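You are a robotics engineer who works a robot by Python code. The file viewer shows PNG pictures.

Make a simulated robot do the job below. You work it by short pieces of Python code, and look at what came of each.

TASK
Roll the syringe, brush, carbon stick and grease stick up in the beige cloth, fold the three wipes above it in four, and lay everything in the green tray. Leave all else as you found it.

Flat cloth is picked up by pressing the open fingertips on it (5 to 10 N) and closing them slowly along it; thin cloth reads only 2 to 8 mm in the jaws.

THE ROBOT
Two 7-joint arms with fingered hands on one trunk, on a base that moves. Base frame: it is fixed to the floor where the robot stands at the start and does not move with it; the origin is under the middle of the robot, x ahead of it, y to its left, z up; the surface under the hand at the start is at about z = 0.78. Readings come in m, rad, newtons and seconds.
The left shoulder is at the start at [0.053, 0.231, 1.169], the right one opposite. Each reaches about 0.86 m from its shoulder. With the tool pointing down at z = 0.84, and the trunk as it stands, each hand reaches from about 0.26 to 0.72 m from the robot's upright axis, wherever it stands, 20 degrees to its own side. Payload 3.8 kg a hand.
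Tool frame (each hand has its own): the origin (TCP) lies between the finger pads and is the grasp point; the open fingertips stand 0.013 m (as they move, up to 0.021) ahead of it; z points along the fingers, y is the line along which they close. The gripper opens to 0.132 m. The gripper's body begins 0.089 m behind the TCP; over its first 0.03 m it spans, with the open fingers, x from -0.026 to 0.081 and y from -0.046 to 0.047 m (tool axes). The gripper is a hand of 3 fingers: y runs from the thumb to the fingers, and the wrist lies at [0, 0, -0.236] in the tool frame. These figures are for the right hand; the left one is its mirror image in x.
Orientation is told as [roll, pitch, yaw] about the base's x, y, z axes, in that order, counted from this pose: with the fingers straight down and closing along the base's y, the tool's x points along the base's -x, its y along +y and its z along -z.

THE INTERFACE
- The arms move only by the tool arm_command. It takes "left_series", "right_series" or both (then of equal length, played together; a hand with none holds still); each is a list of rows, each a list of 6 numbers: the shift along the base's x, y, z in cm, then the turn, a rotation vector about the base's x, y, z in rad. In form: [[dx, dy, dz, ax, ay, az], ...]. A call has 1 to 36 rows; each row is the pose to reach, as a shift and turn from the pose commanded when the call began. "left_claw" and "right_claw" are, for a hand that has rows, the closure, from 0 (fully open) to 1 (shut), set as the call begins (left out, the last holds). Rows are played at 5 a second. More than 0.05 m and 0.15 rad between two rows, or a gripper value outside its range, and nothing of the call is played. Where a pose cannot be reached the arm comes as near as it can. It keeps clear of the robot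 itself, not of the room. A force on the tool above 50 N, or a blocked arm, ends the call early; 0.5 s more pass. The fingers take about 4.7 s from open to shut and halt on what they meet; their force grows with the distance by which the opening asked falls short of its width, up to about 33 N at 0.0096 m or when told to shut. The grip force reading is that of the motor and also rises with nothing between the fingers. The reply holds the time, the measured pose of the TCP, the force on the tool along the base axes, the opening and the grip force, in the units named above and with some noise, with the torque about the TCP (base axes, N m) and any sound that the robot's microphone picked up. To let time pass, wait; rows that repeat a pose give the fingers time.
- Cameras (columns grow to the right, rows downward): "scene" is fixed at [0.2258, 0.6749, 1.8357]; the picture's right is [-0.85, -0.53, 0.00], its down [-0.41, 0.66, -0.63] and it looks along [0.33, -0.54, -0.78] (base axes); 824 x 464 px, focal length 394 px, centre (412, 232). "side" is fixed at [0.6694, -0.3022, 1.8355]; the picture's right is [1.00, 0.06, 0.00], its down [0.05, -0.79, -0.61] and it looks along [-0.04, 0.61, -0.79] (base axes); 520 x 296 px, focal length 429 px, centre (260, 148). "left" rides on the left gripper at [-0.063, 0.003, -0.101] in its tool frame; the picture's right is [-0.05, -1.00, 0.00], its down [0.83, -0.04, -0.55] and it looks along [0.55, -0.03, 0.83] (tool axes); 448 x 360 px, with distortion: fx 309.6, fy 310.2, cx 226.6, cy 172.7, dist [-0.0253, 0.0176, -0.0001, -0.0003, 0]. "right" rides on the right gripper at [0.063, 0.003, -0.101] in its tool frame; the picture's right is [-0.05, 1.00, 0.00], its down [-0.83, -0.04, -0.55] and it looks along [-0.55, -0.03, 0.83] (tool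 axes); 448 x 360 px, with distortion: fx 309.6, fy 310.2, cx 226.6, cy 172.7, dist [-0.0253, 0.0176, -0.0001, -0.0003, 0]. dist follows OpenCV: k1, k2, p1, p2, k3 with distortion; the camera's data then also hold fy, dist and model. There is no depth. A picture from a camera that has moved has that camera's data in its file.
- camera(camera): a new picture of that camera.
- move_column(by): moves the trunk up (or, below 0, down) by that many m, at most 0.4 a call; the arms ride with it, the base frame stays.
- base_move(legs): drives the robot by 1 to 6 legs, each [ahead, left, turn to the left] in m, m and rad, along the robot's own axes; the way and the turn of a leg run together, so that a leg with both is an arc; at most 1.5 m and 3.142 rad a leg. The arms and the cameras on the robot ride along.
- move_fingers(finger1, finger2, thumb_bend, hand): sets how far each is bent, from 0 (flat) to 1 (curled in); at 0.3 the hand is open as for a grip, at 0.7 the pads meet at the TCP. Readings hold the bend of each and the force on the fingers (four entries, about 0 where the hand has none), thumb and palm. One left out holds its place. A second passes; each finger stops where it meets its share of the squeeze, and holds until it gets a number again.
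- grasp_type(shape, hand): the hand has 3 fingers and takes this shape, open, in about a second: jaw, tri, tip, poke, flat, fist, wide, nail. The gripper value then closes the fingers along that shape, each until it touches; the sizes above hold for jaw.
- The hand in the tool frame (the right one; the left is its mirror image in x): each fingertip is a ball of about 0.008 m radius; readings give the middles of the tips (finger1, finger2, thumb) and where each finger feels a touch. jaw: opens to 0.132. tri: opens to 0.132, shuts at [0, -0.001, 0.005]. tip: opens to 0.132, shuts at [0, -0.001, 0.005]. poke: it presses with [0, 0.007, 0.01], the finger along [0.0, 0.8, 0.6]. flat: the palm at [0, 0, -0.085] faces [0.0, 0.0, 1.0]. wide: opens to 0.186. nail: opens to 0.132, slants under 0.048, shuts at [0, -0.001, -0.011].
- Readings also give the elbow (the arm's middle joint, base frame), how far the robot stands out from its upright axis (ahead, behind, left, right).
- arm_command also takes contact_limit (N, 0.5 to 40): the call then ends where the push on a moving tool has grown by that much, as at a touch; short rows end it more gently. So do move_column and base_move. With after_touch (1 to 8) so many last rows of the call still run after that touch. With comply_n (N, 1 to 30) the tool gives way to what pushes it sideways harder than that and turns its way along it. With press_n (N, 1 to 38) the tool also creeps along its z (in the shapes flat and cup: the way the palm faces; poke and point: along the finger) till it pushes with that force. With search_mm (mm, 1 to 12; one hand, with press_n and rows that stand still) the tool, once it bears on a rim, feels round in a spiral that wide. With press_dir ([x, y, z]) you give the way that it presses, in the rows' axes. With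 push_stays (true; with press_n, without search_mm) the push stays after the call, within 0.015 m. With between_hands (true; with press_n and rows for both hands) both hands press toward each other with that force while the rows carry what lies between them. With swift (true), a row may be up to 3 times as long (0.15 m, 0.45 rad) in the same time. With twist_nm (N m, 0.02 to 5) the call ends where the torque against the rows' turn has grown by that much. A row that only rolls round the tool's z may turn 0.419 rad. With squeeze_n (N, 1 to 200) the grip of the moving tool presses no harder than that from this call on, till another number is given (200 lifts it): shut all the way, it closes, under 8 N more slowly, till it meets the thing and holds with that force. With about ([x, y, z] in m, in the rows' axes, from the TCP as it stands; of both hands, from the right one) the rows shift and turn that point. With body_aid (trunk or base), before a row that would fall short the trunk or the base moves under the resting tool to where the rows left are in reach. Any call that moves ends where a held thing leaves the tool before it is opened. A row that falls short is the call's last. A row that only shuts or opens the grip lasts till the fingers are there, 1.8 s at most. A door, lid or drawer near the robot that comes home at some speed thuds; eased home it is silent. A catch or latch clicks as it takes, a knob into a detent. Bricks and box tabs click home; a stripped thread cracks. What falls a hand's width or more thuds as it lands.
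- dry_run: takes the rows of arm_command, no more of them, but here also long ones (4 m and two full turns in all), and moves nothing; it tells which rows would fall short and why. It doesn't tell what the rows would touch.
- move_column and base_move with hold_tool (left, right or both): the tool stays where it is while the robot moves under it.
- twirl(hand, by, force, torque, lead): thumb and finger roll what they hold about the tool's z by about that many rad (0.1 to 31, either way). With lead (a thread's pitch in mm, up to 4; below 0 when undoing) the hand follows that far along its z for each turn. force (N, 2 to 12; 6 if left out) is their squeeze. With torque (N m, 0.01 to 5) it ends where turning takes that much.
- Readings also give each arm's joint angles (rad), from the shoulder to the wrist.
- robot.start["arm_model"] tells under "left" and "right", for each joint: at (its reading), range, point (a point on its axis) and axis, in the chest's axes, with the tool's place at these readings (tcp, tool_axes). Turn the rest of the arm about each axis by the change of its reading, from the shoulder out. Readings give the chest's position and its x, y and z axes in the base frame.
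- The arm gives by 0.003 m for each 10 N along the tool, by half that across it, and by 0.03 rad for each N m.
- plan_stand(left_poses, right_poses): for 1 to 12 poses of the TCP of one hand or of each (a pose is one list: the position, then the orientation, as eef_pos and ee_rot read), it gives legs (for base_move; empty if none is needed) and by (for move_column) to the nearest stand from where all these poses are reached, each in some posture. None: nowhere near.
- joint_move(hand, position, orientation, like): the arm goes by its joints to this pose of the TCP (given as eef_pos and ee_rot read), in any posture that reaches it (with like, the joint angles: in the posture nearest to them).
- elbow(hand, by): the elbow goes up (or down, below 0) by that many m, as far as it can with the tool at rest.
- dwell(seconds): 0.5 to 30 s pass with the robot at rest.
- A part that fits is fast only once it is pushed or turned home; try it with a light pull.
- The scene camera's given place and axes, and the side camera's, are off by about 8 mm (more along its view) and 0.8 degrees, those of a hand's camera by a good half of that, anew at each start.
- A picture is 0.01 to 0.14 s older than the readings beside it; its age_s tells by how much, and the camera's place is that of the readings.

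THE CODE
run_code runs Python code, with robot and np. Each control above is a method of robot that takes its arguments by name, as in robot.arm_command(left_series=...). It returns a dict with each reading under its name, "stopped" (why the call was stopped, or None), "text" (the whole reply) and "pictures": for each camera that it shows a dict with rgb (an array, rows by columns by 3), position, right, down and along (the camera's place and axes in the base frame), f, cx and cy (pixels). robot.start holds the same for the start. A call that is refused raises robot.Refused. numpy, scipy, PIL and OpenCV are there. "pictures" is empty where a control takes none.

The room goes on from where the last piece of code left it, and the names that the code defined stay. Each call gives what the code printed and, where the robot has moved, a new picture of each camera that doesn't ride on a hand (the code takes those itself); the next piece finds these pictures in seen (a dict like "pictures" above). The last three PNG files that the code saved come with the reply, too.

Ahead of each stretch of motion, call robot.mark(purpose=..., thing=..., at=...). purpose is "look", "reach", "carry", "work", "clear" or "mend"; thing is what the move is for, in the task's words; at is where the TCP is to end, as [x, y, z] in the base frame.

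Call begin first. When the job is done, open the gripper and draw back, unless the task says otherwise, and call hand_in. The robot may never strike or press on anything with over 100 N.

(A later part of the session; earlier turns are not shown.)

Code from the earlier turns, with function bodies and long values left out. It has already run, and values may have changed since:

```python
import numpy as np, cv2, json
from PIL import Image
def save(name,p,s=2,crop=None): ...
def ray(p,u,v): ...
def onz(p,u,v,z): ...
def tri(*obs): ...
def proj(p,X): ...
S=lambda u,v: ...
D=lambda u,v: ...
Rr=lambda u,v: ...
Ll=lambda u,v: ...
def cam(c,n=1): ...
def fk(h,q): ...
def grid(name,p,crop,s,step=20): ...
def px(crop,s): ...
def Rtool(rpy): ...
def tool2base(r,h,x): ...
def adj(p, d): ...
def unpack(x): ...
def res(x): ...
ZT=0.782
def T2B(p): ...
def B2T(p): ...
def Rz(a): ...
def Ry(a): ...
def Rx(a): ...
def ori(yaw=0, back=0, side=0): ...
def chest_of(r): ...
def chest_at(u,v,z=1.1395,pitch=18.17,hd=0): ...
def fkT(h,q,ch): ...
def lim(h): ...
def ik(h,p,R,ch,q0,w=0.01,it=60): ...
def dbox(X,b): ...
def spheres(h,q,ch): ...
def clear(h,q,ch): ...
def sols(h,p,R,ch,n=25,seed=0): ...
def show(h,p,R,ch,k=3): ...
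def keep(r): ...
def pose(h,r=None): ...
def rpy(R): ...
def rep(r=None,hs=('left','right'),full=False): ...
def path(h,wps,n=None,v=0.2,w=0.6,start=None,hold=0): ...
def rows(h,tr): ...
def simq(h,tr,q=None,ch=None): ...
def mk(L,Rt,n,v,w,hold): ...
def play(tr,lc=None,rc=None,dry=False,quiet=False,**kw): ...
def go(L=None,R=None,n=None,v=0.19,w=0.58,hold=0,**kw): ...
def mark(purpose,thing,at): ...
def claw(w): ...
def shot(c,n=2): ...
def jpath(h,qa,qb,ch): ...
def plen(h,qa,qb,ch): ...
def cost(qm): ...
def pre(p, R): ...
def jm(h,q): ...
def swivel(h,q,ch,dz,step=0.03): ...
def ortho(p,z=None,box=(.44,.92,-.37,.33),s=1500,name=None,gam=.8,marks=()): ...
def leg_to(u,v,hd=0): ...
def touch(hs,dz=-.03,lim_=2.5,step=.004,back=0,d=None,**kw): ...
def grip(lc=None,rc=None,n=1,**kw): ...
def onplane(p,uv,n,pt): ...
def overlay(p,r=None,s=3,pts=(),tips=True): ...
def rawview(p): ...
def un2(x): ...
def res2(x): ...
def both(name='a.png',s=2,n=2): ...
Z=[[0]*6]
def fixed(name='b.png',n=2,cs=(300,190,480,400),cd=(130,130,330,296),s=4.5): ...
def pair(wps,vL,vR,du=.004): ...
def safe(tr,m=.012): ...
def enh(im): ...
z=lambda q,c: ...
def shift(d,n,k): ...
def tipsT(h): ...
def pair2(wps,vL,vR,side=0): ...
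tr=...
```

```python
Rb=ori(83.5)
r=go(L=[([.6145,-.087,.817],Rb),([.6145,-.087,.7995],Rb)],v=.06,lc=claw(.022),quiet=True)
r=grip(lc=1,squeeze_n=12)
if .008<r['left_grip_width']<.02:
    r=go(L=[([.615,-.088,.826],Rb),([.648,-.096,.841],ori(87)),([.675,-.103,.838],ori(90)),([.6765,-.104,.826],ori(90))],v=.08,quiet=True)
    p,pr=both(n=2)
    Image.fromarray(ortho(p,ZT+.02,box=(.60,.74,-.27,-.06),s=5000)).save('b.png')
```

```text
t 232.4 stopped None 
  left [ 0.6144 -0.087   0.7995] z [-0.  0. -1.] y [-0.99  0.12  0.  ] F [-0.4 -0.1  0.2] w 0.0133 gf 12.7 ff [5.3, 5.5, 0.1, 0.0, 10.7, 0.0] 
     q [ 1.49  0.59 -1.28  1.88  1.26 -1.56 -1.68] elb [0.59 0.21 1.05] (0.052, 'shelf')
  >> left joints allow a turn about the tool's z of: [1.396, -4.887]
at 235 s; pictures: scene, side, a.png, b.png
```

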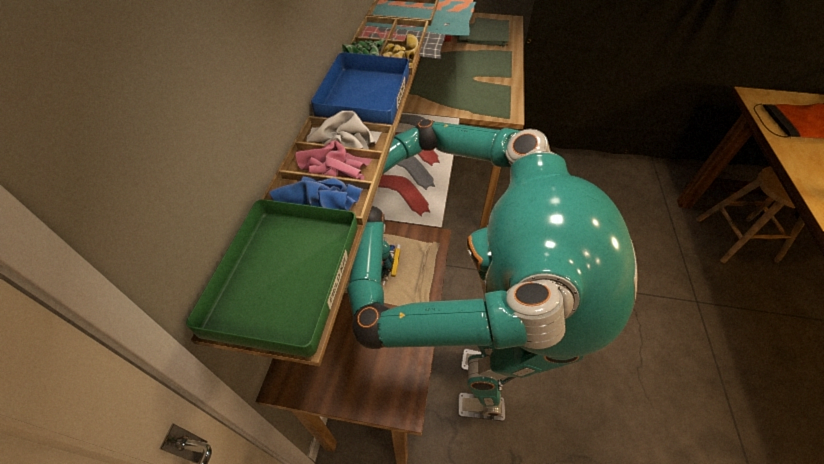

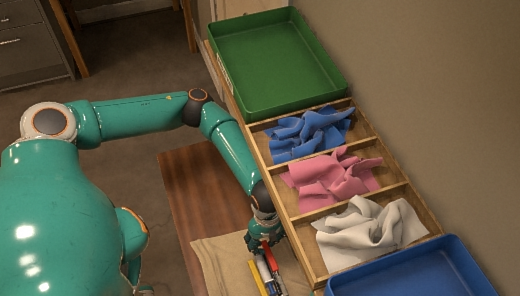

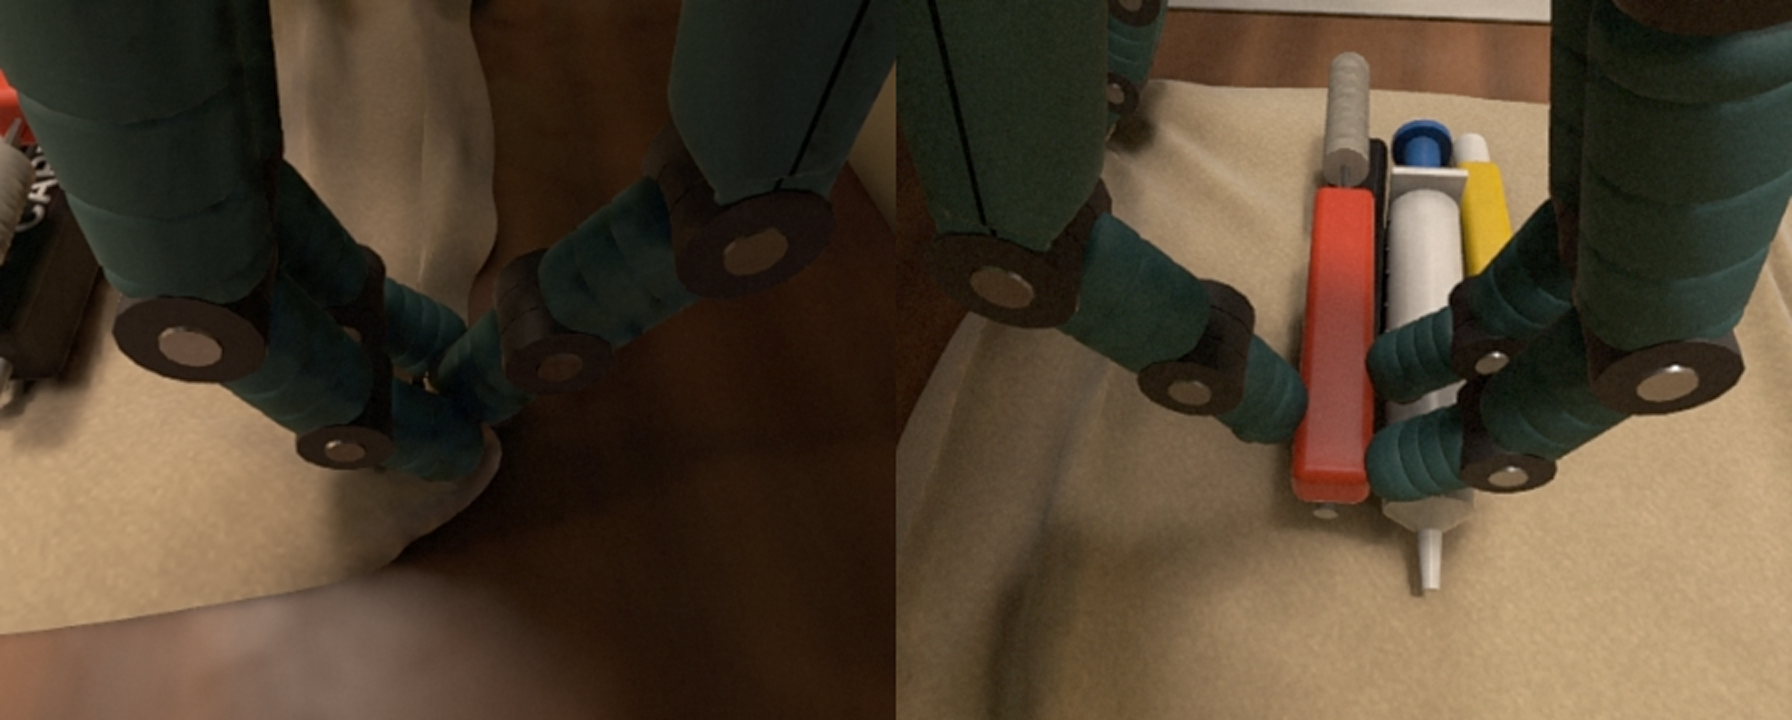

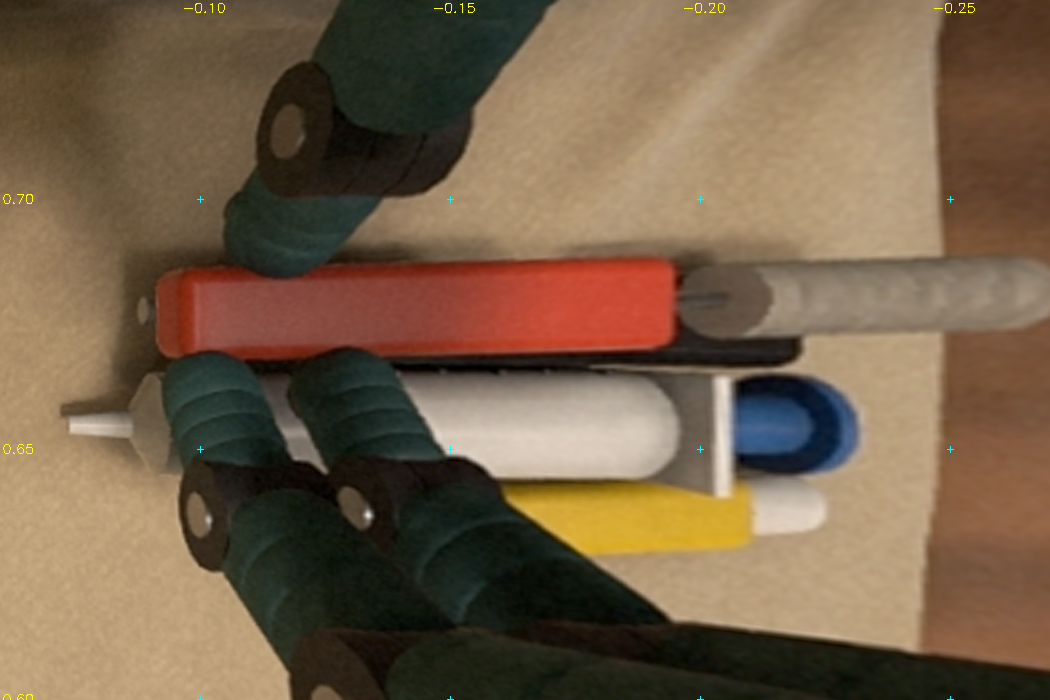

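```python
r=go(L=[([.675,-.102,.823],ori(89))],n=2,quiet=True)
r=touch(['left'],-.010,lim_=1.2,step=.002,back=.0008)
p0=pose('left')[0]
r=go(L=[(p0+[.002,0,.001],ori(89))],n=2,lc=claw(.022),quiet=True)
r=go(L=[(p0+[.002,.003,.020],ori(90,4))],n=3,quiet=True)
mark('reach','beige cloth',[.78,-.05,.80])
tr=mk([([.725,-.06,.838],ori(90,5)),([.775,-.040,.828],ori(90,2))],None,None,.12,.5,0)
if safe(tr,.005):
    r=play(tr,lc=claw(.034))
    p,pr=both(n=2)
    Image.fromarray(ortho(p,ZT+.003,box=(.70,.85,-.20,.02),s=5000,gam=.6,marks=tipsT('left'))).save('b.png')
```

```text
t 236.9 stopped None 
  left [ 0.6747 -0.1018  0.8196] z [ 0.   -0.01 -1.  ] y [-1.    0.02 -0.  ] F [-0.1  0.2 -0.3] w 0.0133 gf 12.5 ff [5.1, 5.2, 0.1, 0.0, 10.3, 0.0] 
     q [ 1.55  0.53 -1.22  1.65  1.31 -1.56 -1.75] elb [0.6  0.19 1.06] (0.027, 'shelf')
  >> left joints allow a turn about the tool's z of: [1.222, -4.887] | a touch in row 4; it went on from row 6
  sim left 7 (array([ 1.58,  0.6 , -1.19,  1.36,  1.34, -1.51, -2.07]), array([0.6 , 0.21, 1.08]), (0.004, 'shelf'), np.float64(0.0002))
at 239 s; pictures: scene, side
```

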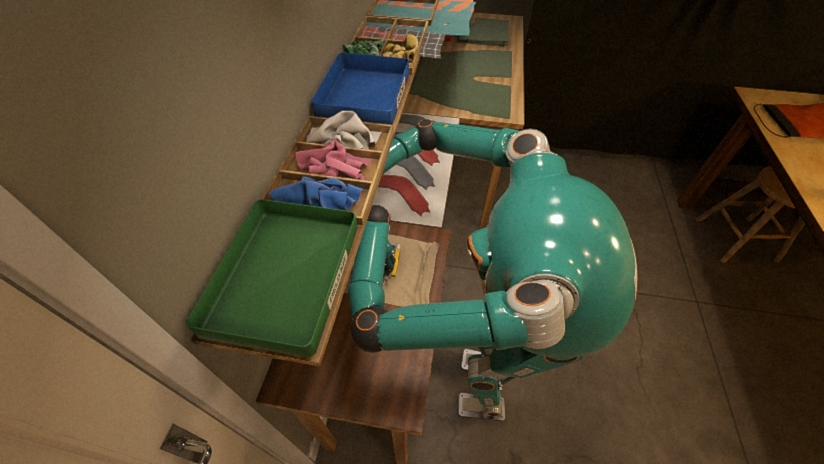

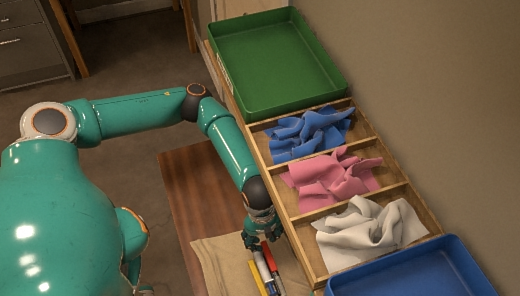

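```python
r=keep(robot.elbow(hand='left',by=-0.05));rep(r,('left',))
tr=mk([([.725,-.06,.838],ori(90,5)),([.775,-.040,.828],ori(90,2))],None,None,.12,.5,0)
if safe(tr,.008):
    r=play(tr,lc=claw(.034))
    p,pr=both(n=3)
    Image.fromarray(ortho(p,ZT+.003,box=(.70,.85,-.20,.02),s=5000,gam=.6,marks=tipsT('left'))).save('b.png')
```

```text
t 239.8 stopped None 
  left [ 0.677  -0.0988  0.84  ] z [ 0.07 -0.   -1.  ] y [-1.    0.01 -0.07] F [-0.3  0.   0. ] w 0.0215 gf 0.1 ff [0.0, 0.1, 0.0, 0.1, 0.0, 0.0] 
     q [ 1.42  0.48 -1.01  1.72  1.13 -1.76 -1.76] elb [0.58 0.19 1.03] (0.014, 'shelf')
  sim left 7 (array([ 1.46,  0.54, -0.98,  1.36,  1.17, -1.65, -2.12]), array([0.59, 0.2 , 1.04]), (0.015, 'shelf'), np.float64(0.0002))
t 241.6 stopped None 
  left [ 0.7749 -0.0409  0.8278] z [ 0.03 -0.   -1.  ] y [-1.   -0.   -0.03] F [-0.3 -0.1 -0.1] w 0.0333 gf 0.0 ff [0.1, 0.1, 0.0, 0.0, 0.1, 0.0] 
     q [ 1.46  0.53 -0.98  1.35  1.18 -1.66 -2.12] elb [0.59 0.2  1.04] (0.026, 'shelf')
  >> left joints allow a turn about the tool's z of: [0.873, -5.411]
at 242 s; pictures: scene, side, a.png, b.png
```

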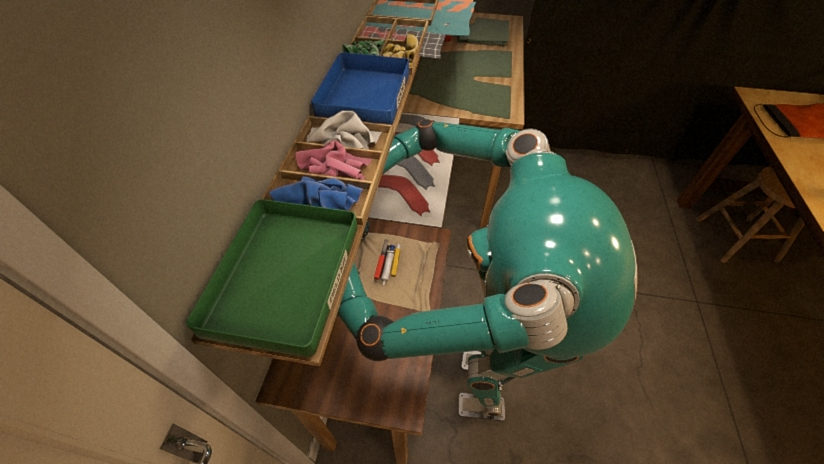

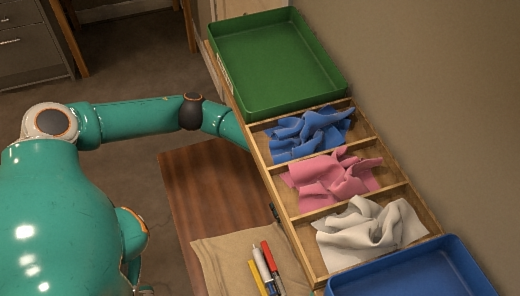

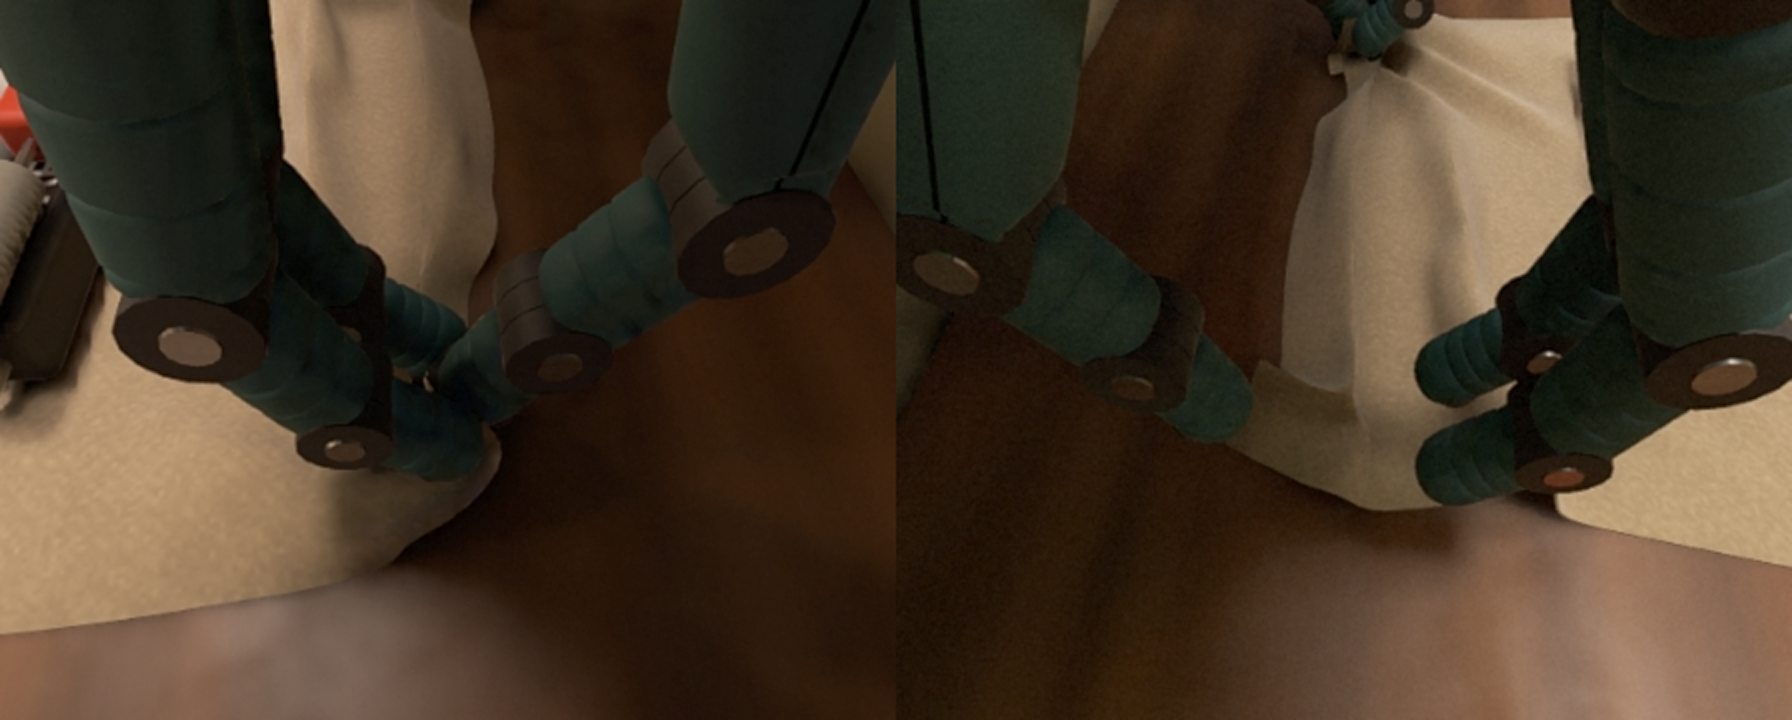

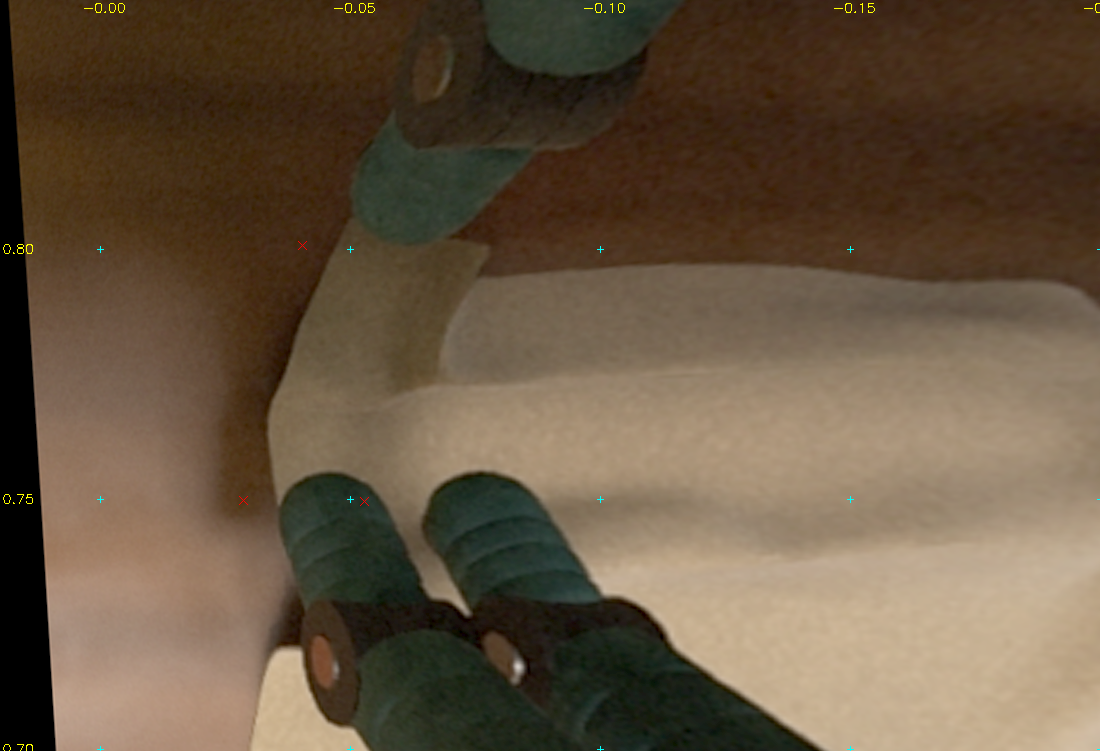

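```python
import inspect
pl, pr = both('h.png')
fixed('f.png')
print(pose('left'), pose('right'))
```

```text
(array([ 0.7749, -0.0409,  0.8278]), array([[ 0.0047, -0.9995,  0.03  ],
       [-1.    , -0.0048, -0.0019],
       [ 0.002 , -0.03  , -0.9995]])) (array([ 0.7786, -0.2445,  0.8056]), array([[ 0.0037, -1.    ,  0.    ],
       [-1.    , -0.0037, -0.007 ],
       [ 0.007 ,  0.    , -1.    ]]))
at 242 s; pictures: h.png, f.png
```

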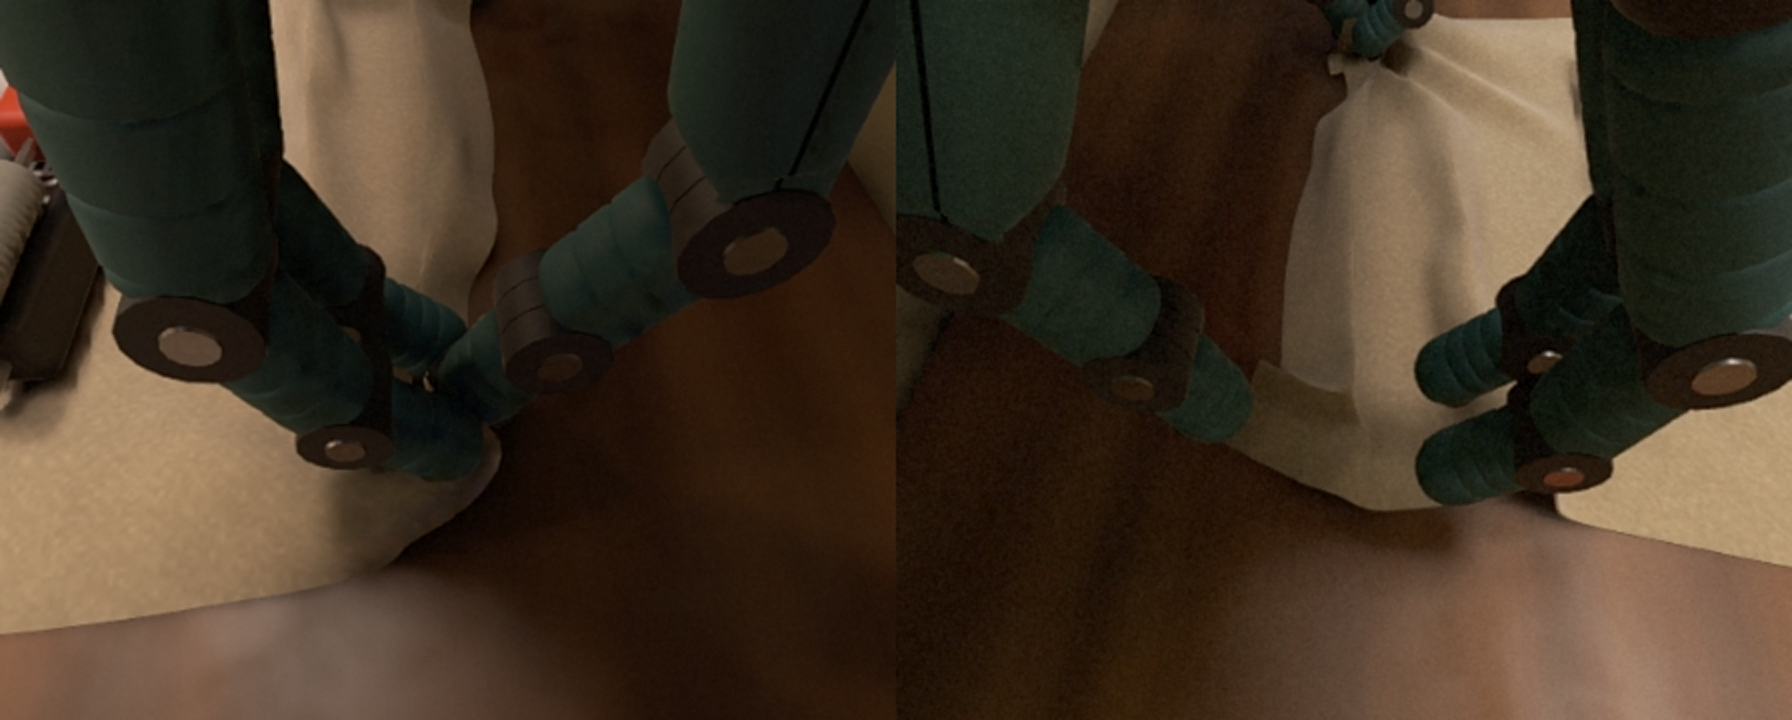

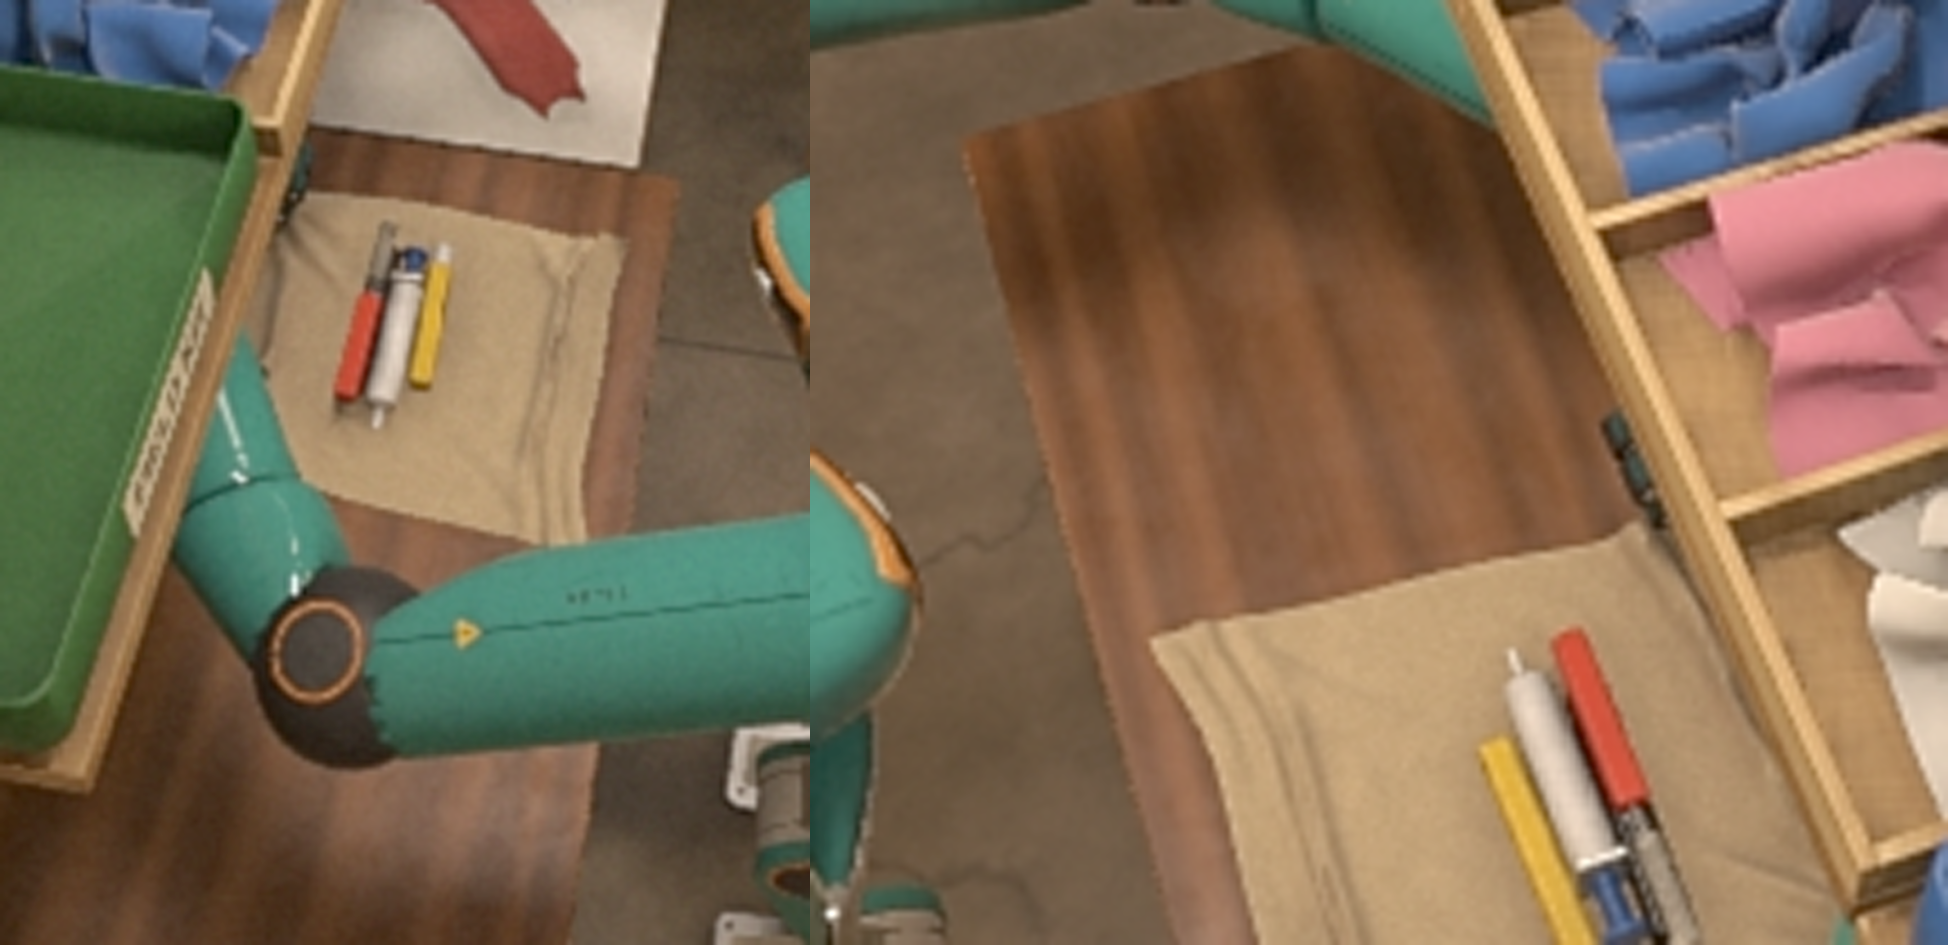

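```python
print(tipsT('left'))
a=ortho(pl,0.787,box=(.70,.85,-.16,.0),s=5000,gam=.6,marks=tipsT('left'))
b=ortho(pr,0.787,box=(.70,.85,-.16,.0),s=5000,gam=.6,marks=tipsT('left'))
Image.fromarray(np.hstack([a,b])).save('a.png')
rep()
```

```text
[array([ 0.75  , -0.0287,  0.8221]), array([ 0.7497, -0.0529,  0.8204]), array([ 0.801 , -0.0404,  0.8244])]
t 241.6 stopped None 
  left [ 0.7749 -0.0409  0.8278] z [ 0.03 -0.   -1.  ] y [-1.   -0.   -0.03] F [-0.3 -0.1 -0.1] w 0.0333 gf 0.0 ff [0.1, 0.1, 0.0, 0.0, 0.1, 0.0] 
     q [ 1.46  0.53 -0.98  1.35  1.18 -1.66 -2.12] elb [0.59 0.2  1.04] (0.026, 'shelf')
  right [ 0.7786 -0.2445  0.8056] z [ 0.   -0.01 -1.  ] y [-1. -0.  0.] F [ 0.1 -0.4 -0.1] w 0.0 gf 20.1 ff [0.0, 0.0, 0.0, 0.1, 0.0, 0.0] 
     q [ 1.46  0.8  -1.16  1.43  1.35 -1.49 -2.22] elb [ 0.58 -0.46  1.07] (0.02, 'shelf')
  >> left joints allow a turn about the tool's z of: [0.873, -5.411]
at 242 s; pictures: a.png
```

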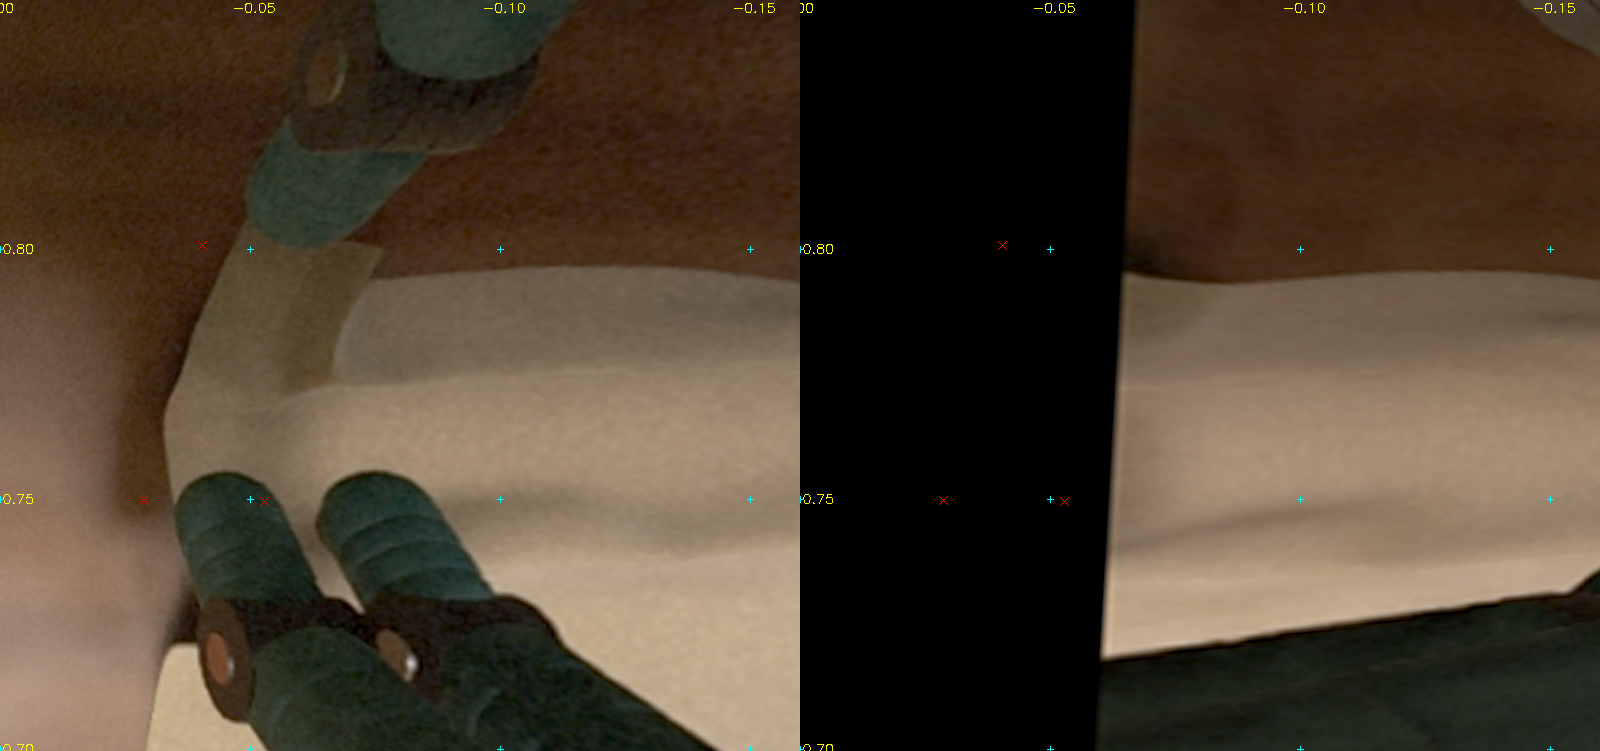

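```python
mark('reach','beige cloth',[.778,-.055,.798])
tr=mk([([.778,-.055,.812],ori(90)),([.778,-.055,.7985],ori(90))],None,None,.10,.5,0)
if safe(tr):
    play(tr)
    pl,pr=both('h.png')
```

```text
sim left 4 (array([ 1.46,  0.46, -1.01,  1.23,  1.16, -1.61, -2.17]), array([0.59, 0.18, 1.03]), (0.035, 'shelf'), np.float64(0.0002))
t 242.9 stopped None 
  left [ 0.7775 -0.0545  0.7989] z [ 0.01  0.   -1.  ] y [-1.    0.   -0.01] F [-0.2 -0.   0. ] w 0.0333 gf 0.1 ff [0.0, 0.0, 0.0, 0.0, 0.0, 0.1] 
     q [ 1.45  0.46 -1.01  1.24  1.16 -1.61 -2.16] elb [0.59 0.18 1.03] (0.046, 'shelf')
  >> left joints allow a turn about the tool's z of: [0.873, -6.109]
at 243 s; pictures: scene, side, h.png
```

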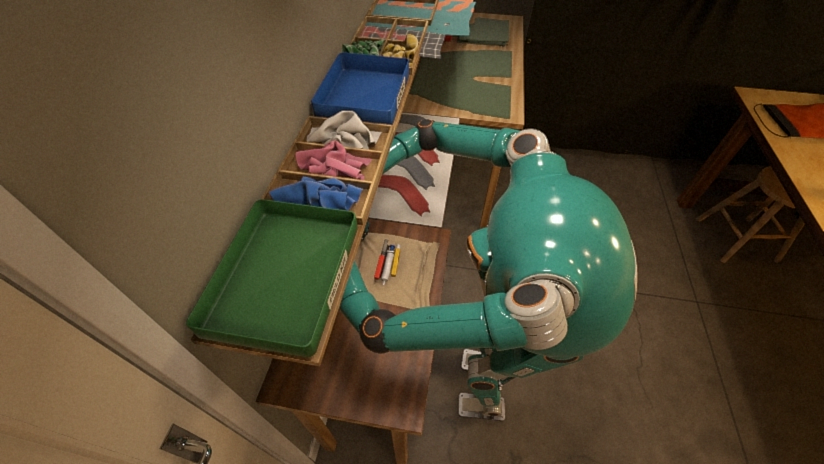

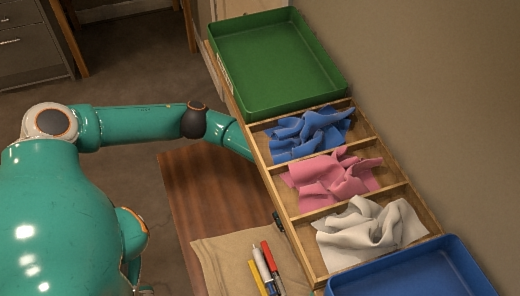

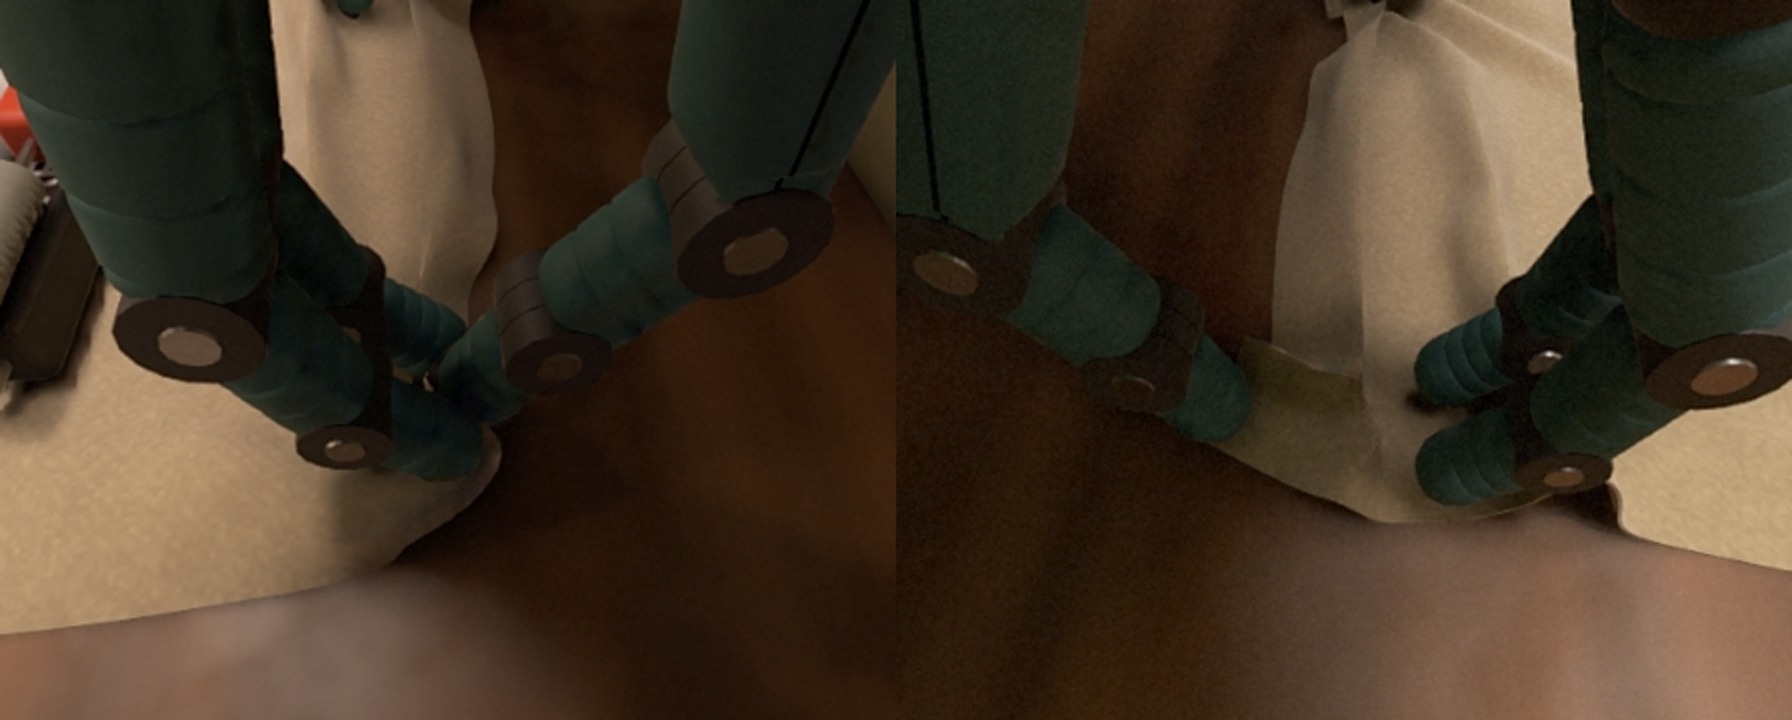

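```python
mark('work','beige cloth',[.778,-.055,.797])
r=keep(robot.arm_command(left_series=Z*3,press_n=5));rep(r,('left',))
r=keep(robot.arm_command(left_series=Z*7,press_n=5,left_claw=1.,squeeze_n=20));rep(r,('left',))
pl,pr=both('h.png')
```

```text
t 244.0 stopped None 
  left [ 0.7775 -0.0545  0.7964] z [ 0.01  0.   -1.  ] y [-1.    0.01 -0.01] F [-0.4  0.4  5.5] w 0.0345 gf 0.1 ff [0.0, 0.0, 0.0, 0.0, 0.1, 0.0] 
     q [ 1.45  0.46 -1.01  1.23  1.16 -1.61 -2.17] elb [0.59 0.18 1.03] (0.047, 'shelf')
  >> left joints allow a turn about the tool's z of: [0.873, -6.109]
t 247.6 stopped None 
  left [ 0.7784 -0.0548  0.7974] z [ 0.01  0.   -1.  ] y [-1.    0.   -0.01] F [-0.5  0.4  3.8] w 0.0 gf 20.3 ff [0.0, 0.0, 0.1, 0.0, 0.0, 0.0] 
     q [ 1.45  0.46 -1.01  1.23  1.15 -1.61 -2.17] elb [0.59 0.18 1.03] (0.047, 'shelf')
  >> left joints allow a turn about the tool's z of: [0.873, -6.109]
at 250 s; pictures: scene, side, h.png
```

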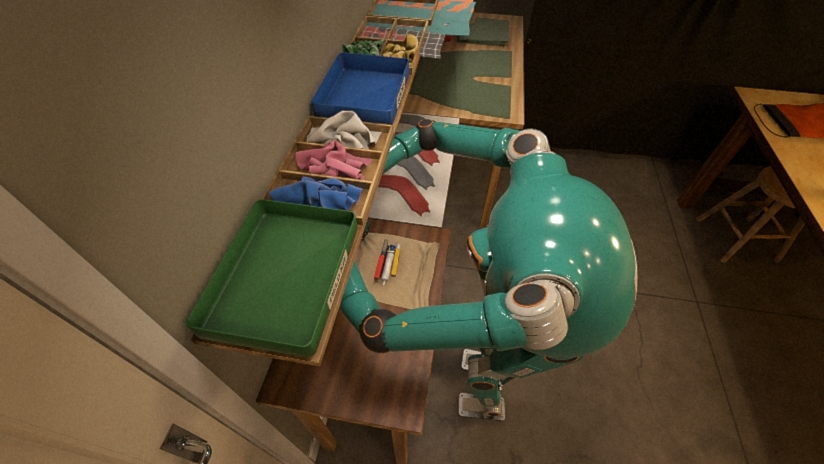

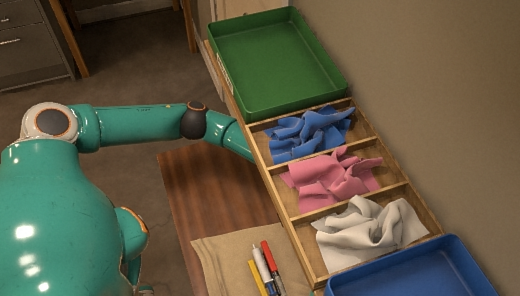

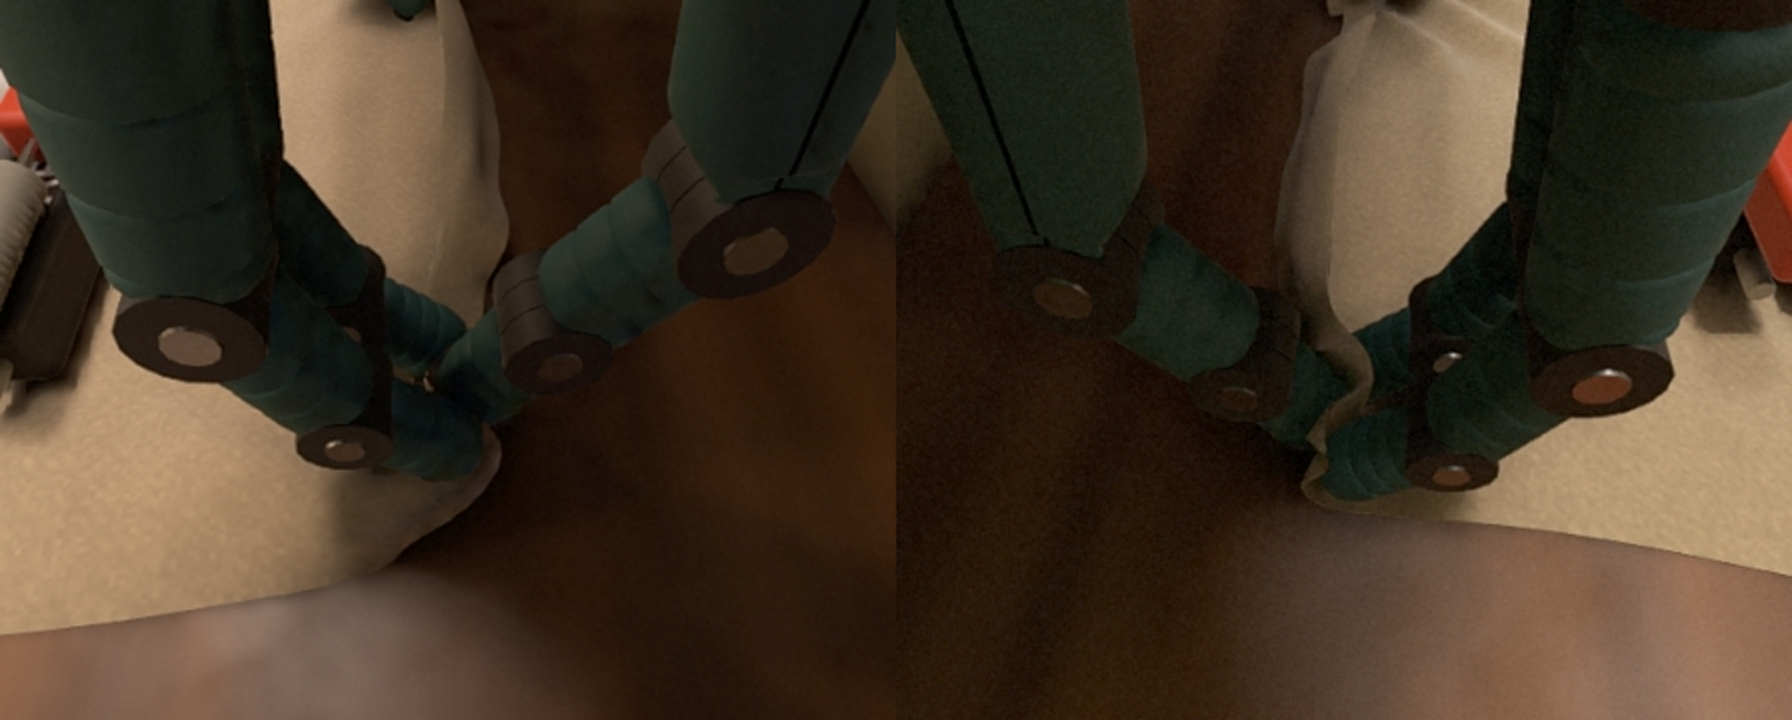

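```python
mark('work','beige cloth',[.63,-.15,.83])
wps=[(.768,.826,ori(90,5)),(.735,.850,ori(90,14)),(.695,.860,ori(90,20))]
tr=mk(**dict(L=pair(wps,-.054,-.244,0)['L'],Rt=pair(wps,-.054,-.244,0)['R']),n=None,v=.10,w=.4,hold=0)
if safe(tr):
    play(tr)
    pl,pr=both('h.png');fixed('f.png')
```

```text
sim left 8 (array([ 1.39,  0.65, -1.04,  1.99,  0.91, -1.74, -1.67]), array([0.57, 0.24, 1.03]), (0.009, 'shelf'), np.float64(0.0002))
  sim right 8 (array([ 1.4 ,  1.06, -1.15,  2.17,  1.04, -1.5 , -1.71]), array([ 0.54, -0.53,  1.1 ]), (0.004, 'shelf'), np.float64(0.0002))
at 250 s; pictures: none, as the robot has not moved
```

```python
def tryw(wps,vL=-.054,vR=-.244):
    P=pair([(u,z,ori(90,b)) for u,z,b in wps],vL,vR,0)
    tr=mk(P['L'],P['R'],None,.10,.4,0);print(wps);ok=safe(tr);return tr
tryw([(.768,.818,6),(.735,.842,16),(.695,.852,24),(.655,.848,22),(.63,.832,14)])
tryw([(.768,.818,8),(.735,.840,20),(.695,.850,28),(.655,.848,24),(.63,.832,14)])
tryw([(.768,.815,3),(.735,.835,10),(.695,.845,16),(.655,.843,16),(.63,.832,12)])
```

```text
[(0.768, 0.818, 6), (0.735, 0.842, 16), (0.695, 0.852, 24), (0.655, 0.848, 22), (0.63, 0.832, 14)]
  sim left 12 (array([ 1.31,  0.63, -1.07,  2.11,  0.95, -1.79, -1.57]), array([0.56, 0.24, 1.01]), (0.02, 'shelf'), np.float64(0.0))
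  sim right 12 (array([ 1.33,  1.06, -1.18,  2.3 ,  1.05, -1.53, -1.6 ]), array([ 0.53, -0.54,  1.08]), (0.013, 'shelf'), np.float64(0.0001))
[(0.768, 0.818, 8), (0.735, 0.84, 20), (0.695, 0.85, 28), (0.655, 0.848, 24), (0.63, 0.832, 14)]
  sim left 14 (array([ 1.3 ,  0.62, -1.06,  2.11,  0.94, -1.8 , -1.57]), array([0.56, 0.24, 1.01]), (0.028, 'shelf'), np.float64(0.0))
  sim right 14 (array([ 1.33,  1.06, -1.18,  2.3 ,  1.05, -1.53, -1.61]), array([ 0.53, -0.54,  1.08]), (0.018, 'shelf'), np.float64(0.0001))
[(0.768, 0.815, 3), (0.735, 0.835, 10), (0.695, 0.845, 16), (0.655, 0.843, 16), (0.63, 0.832, 12)]
  sim left 11 (array([ 1.31,  0.63, -1.06,  2.09,  0.99, -1.79, -1.58]), array([0.56, 0.24, 1.01]), (0.019, 'shelf'), np.float64(0.0))
  sim right 11 (array([ 1.34,  1.06, -1.17,  2.27,  1.1 , -1.53, -1.63]), array([ 0.53, -0.54,  1.08]), (0.012, 'shelf'), np.float64(0.0))
at 250 s; pictures: none, as the robot has not moved
```

```python
mark('work','beige cloth',[.63,-.15,.83])
tr=tryw([(.768,.818,8),(.735,.840,20),(.695,.850,27)])
if safe(tr):
    play(tr)
    pl,pr=both('h.png');fixed('f.png')
```

```text
[(0.768, 0.818, 8), (0.735, 0.84, 20), (0.695, 0.85, 27)]
  sim left 9 (array([ 1.36,  0.65, -1.11,  2.06,  0.75, -1.72, -1.62]), array([0.57, 0.24, 1.02]), (0.028, 'shelf'), np.float64(0.0))
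  sim right 9 (array([ 1.35,  1.06, -1.19,  2.25,  0.84, -1.49, -1.62]), array([ 0.53, -0.54,  1.08]), (0.018, 'shelf'), np.float64(0.0))
  sim left 9 (array([ 1.36,  0.65, -1.11,  2.06,  0.75, -1.72, -1.62]), array([0.57, 0.24, 1.02]), (0.028, 'shelf'), np.float64(0.0))
  sim right 9 (array([ 1.35,  1.06, -1.19,  2.25,  0.84, -1.49, -1.62]), array([ 0.53, -0.54,  1.08]), (0.018, 'shelf'), np.float64(0.0))
t 252.4 stopped None 
  left [ 0.6941 -0.0537  0.8472] z [ 0.45 -0.   -0.89] y [-0.89 -0.   -0.45] F [ 0.2 -0.4  0. ] w 0.0 gf 20.4 ff [0.0, 0.0, 0.0, 0.1, 0.1, 0.1] 
     q [ 1.35  0.65 -1.11  2.06  0.75 -1.72 -1.62] elb [0.57 0.24 1.02] (0.06, 'shelf')
  right [ 0.6952 -0.2445  0.8504] z [ 0.45  0.   -0.89] y [-0.89 -0.   -0.45] F [ 0.1  0.5 -1.5] w 0.0 gf 20.3 ff [0.0, 0.0, 0.1, 0.0, 0.0, 0.0] 
     q [ 1.34  1.06 -1.18  2.25  0.84 -1.49 -1.63] elb [ 0.53 -0.54  1.08] (0.058, 'shelf')
  >> left joints allow a turn about the tool's z of: [2.443, -5.061] | right joints allow a turn about the tool's z of: [5.411, -2.269]
at 258 s; pictures: scene, side, h.png, f.png
```

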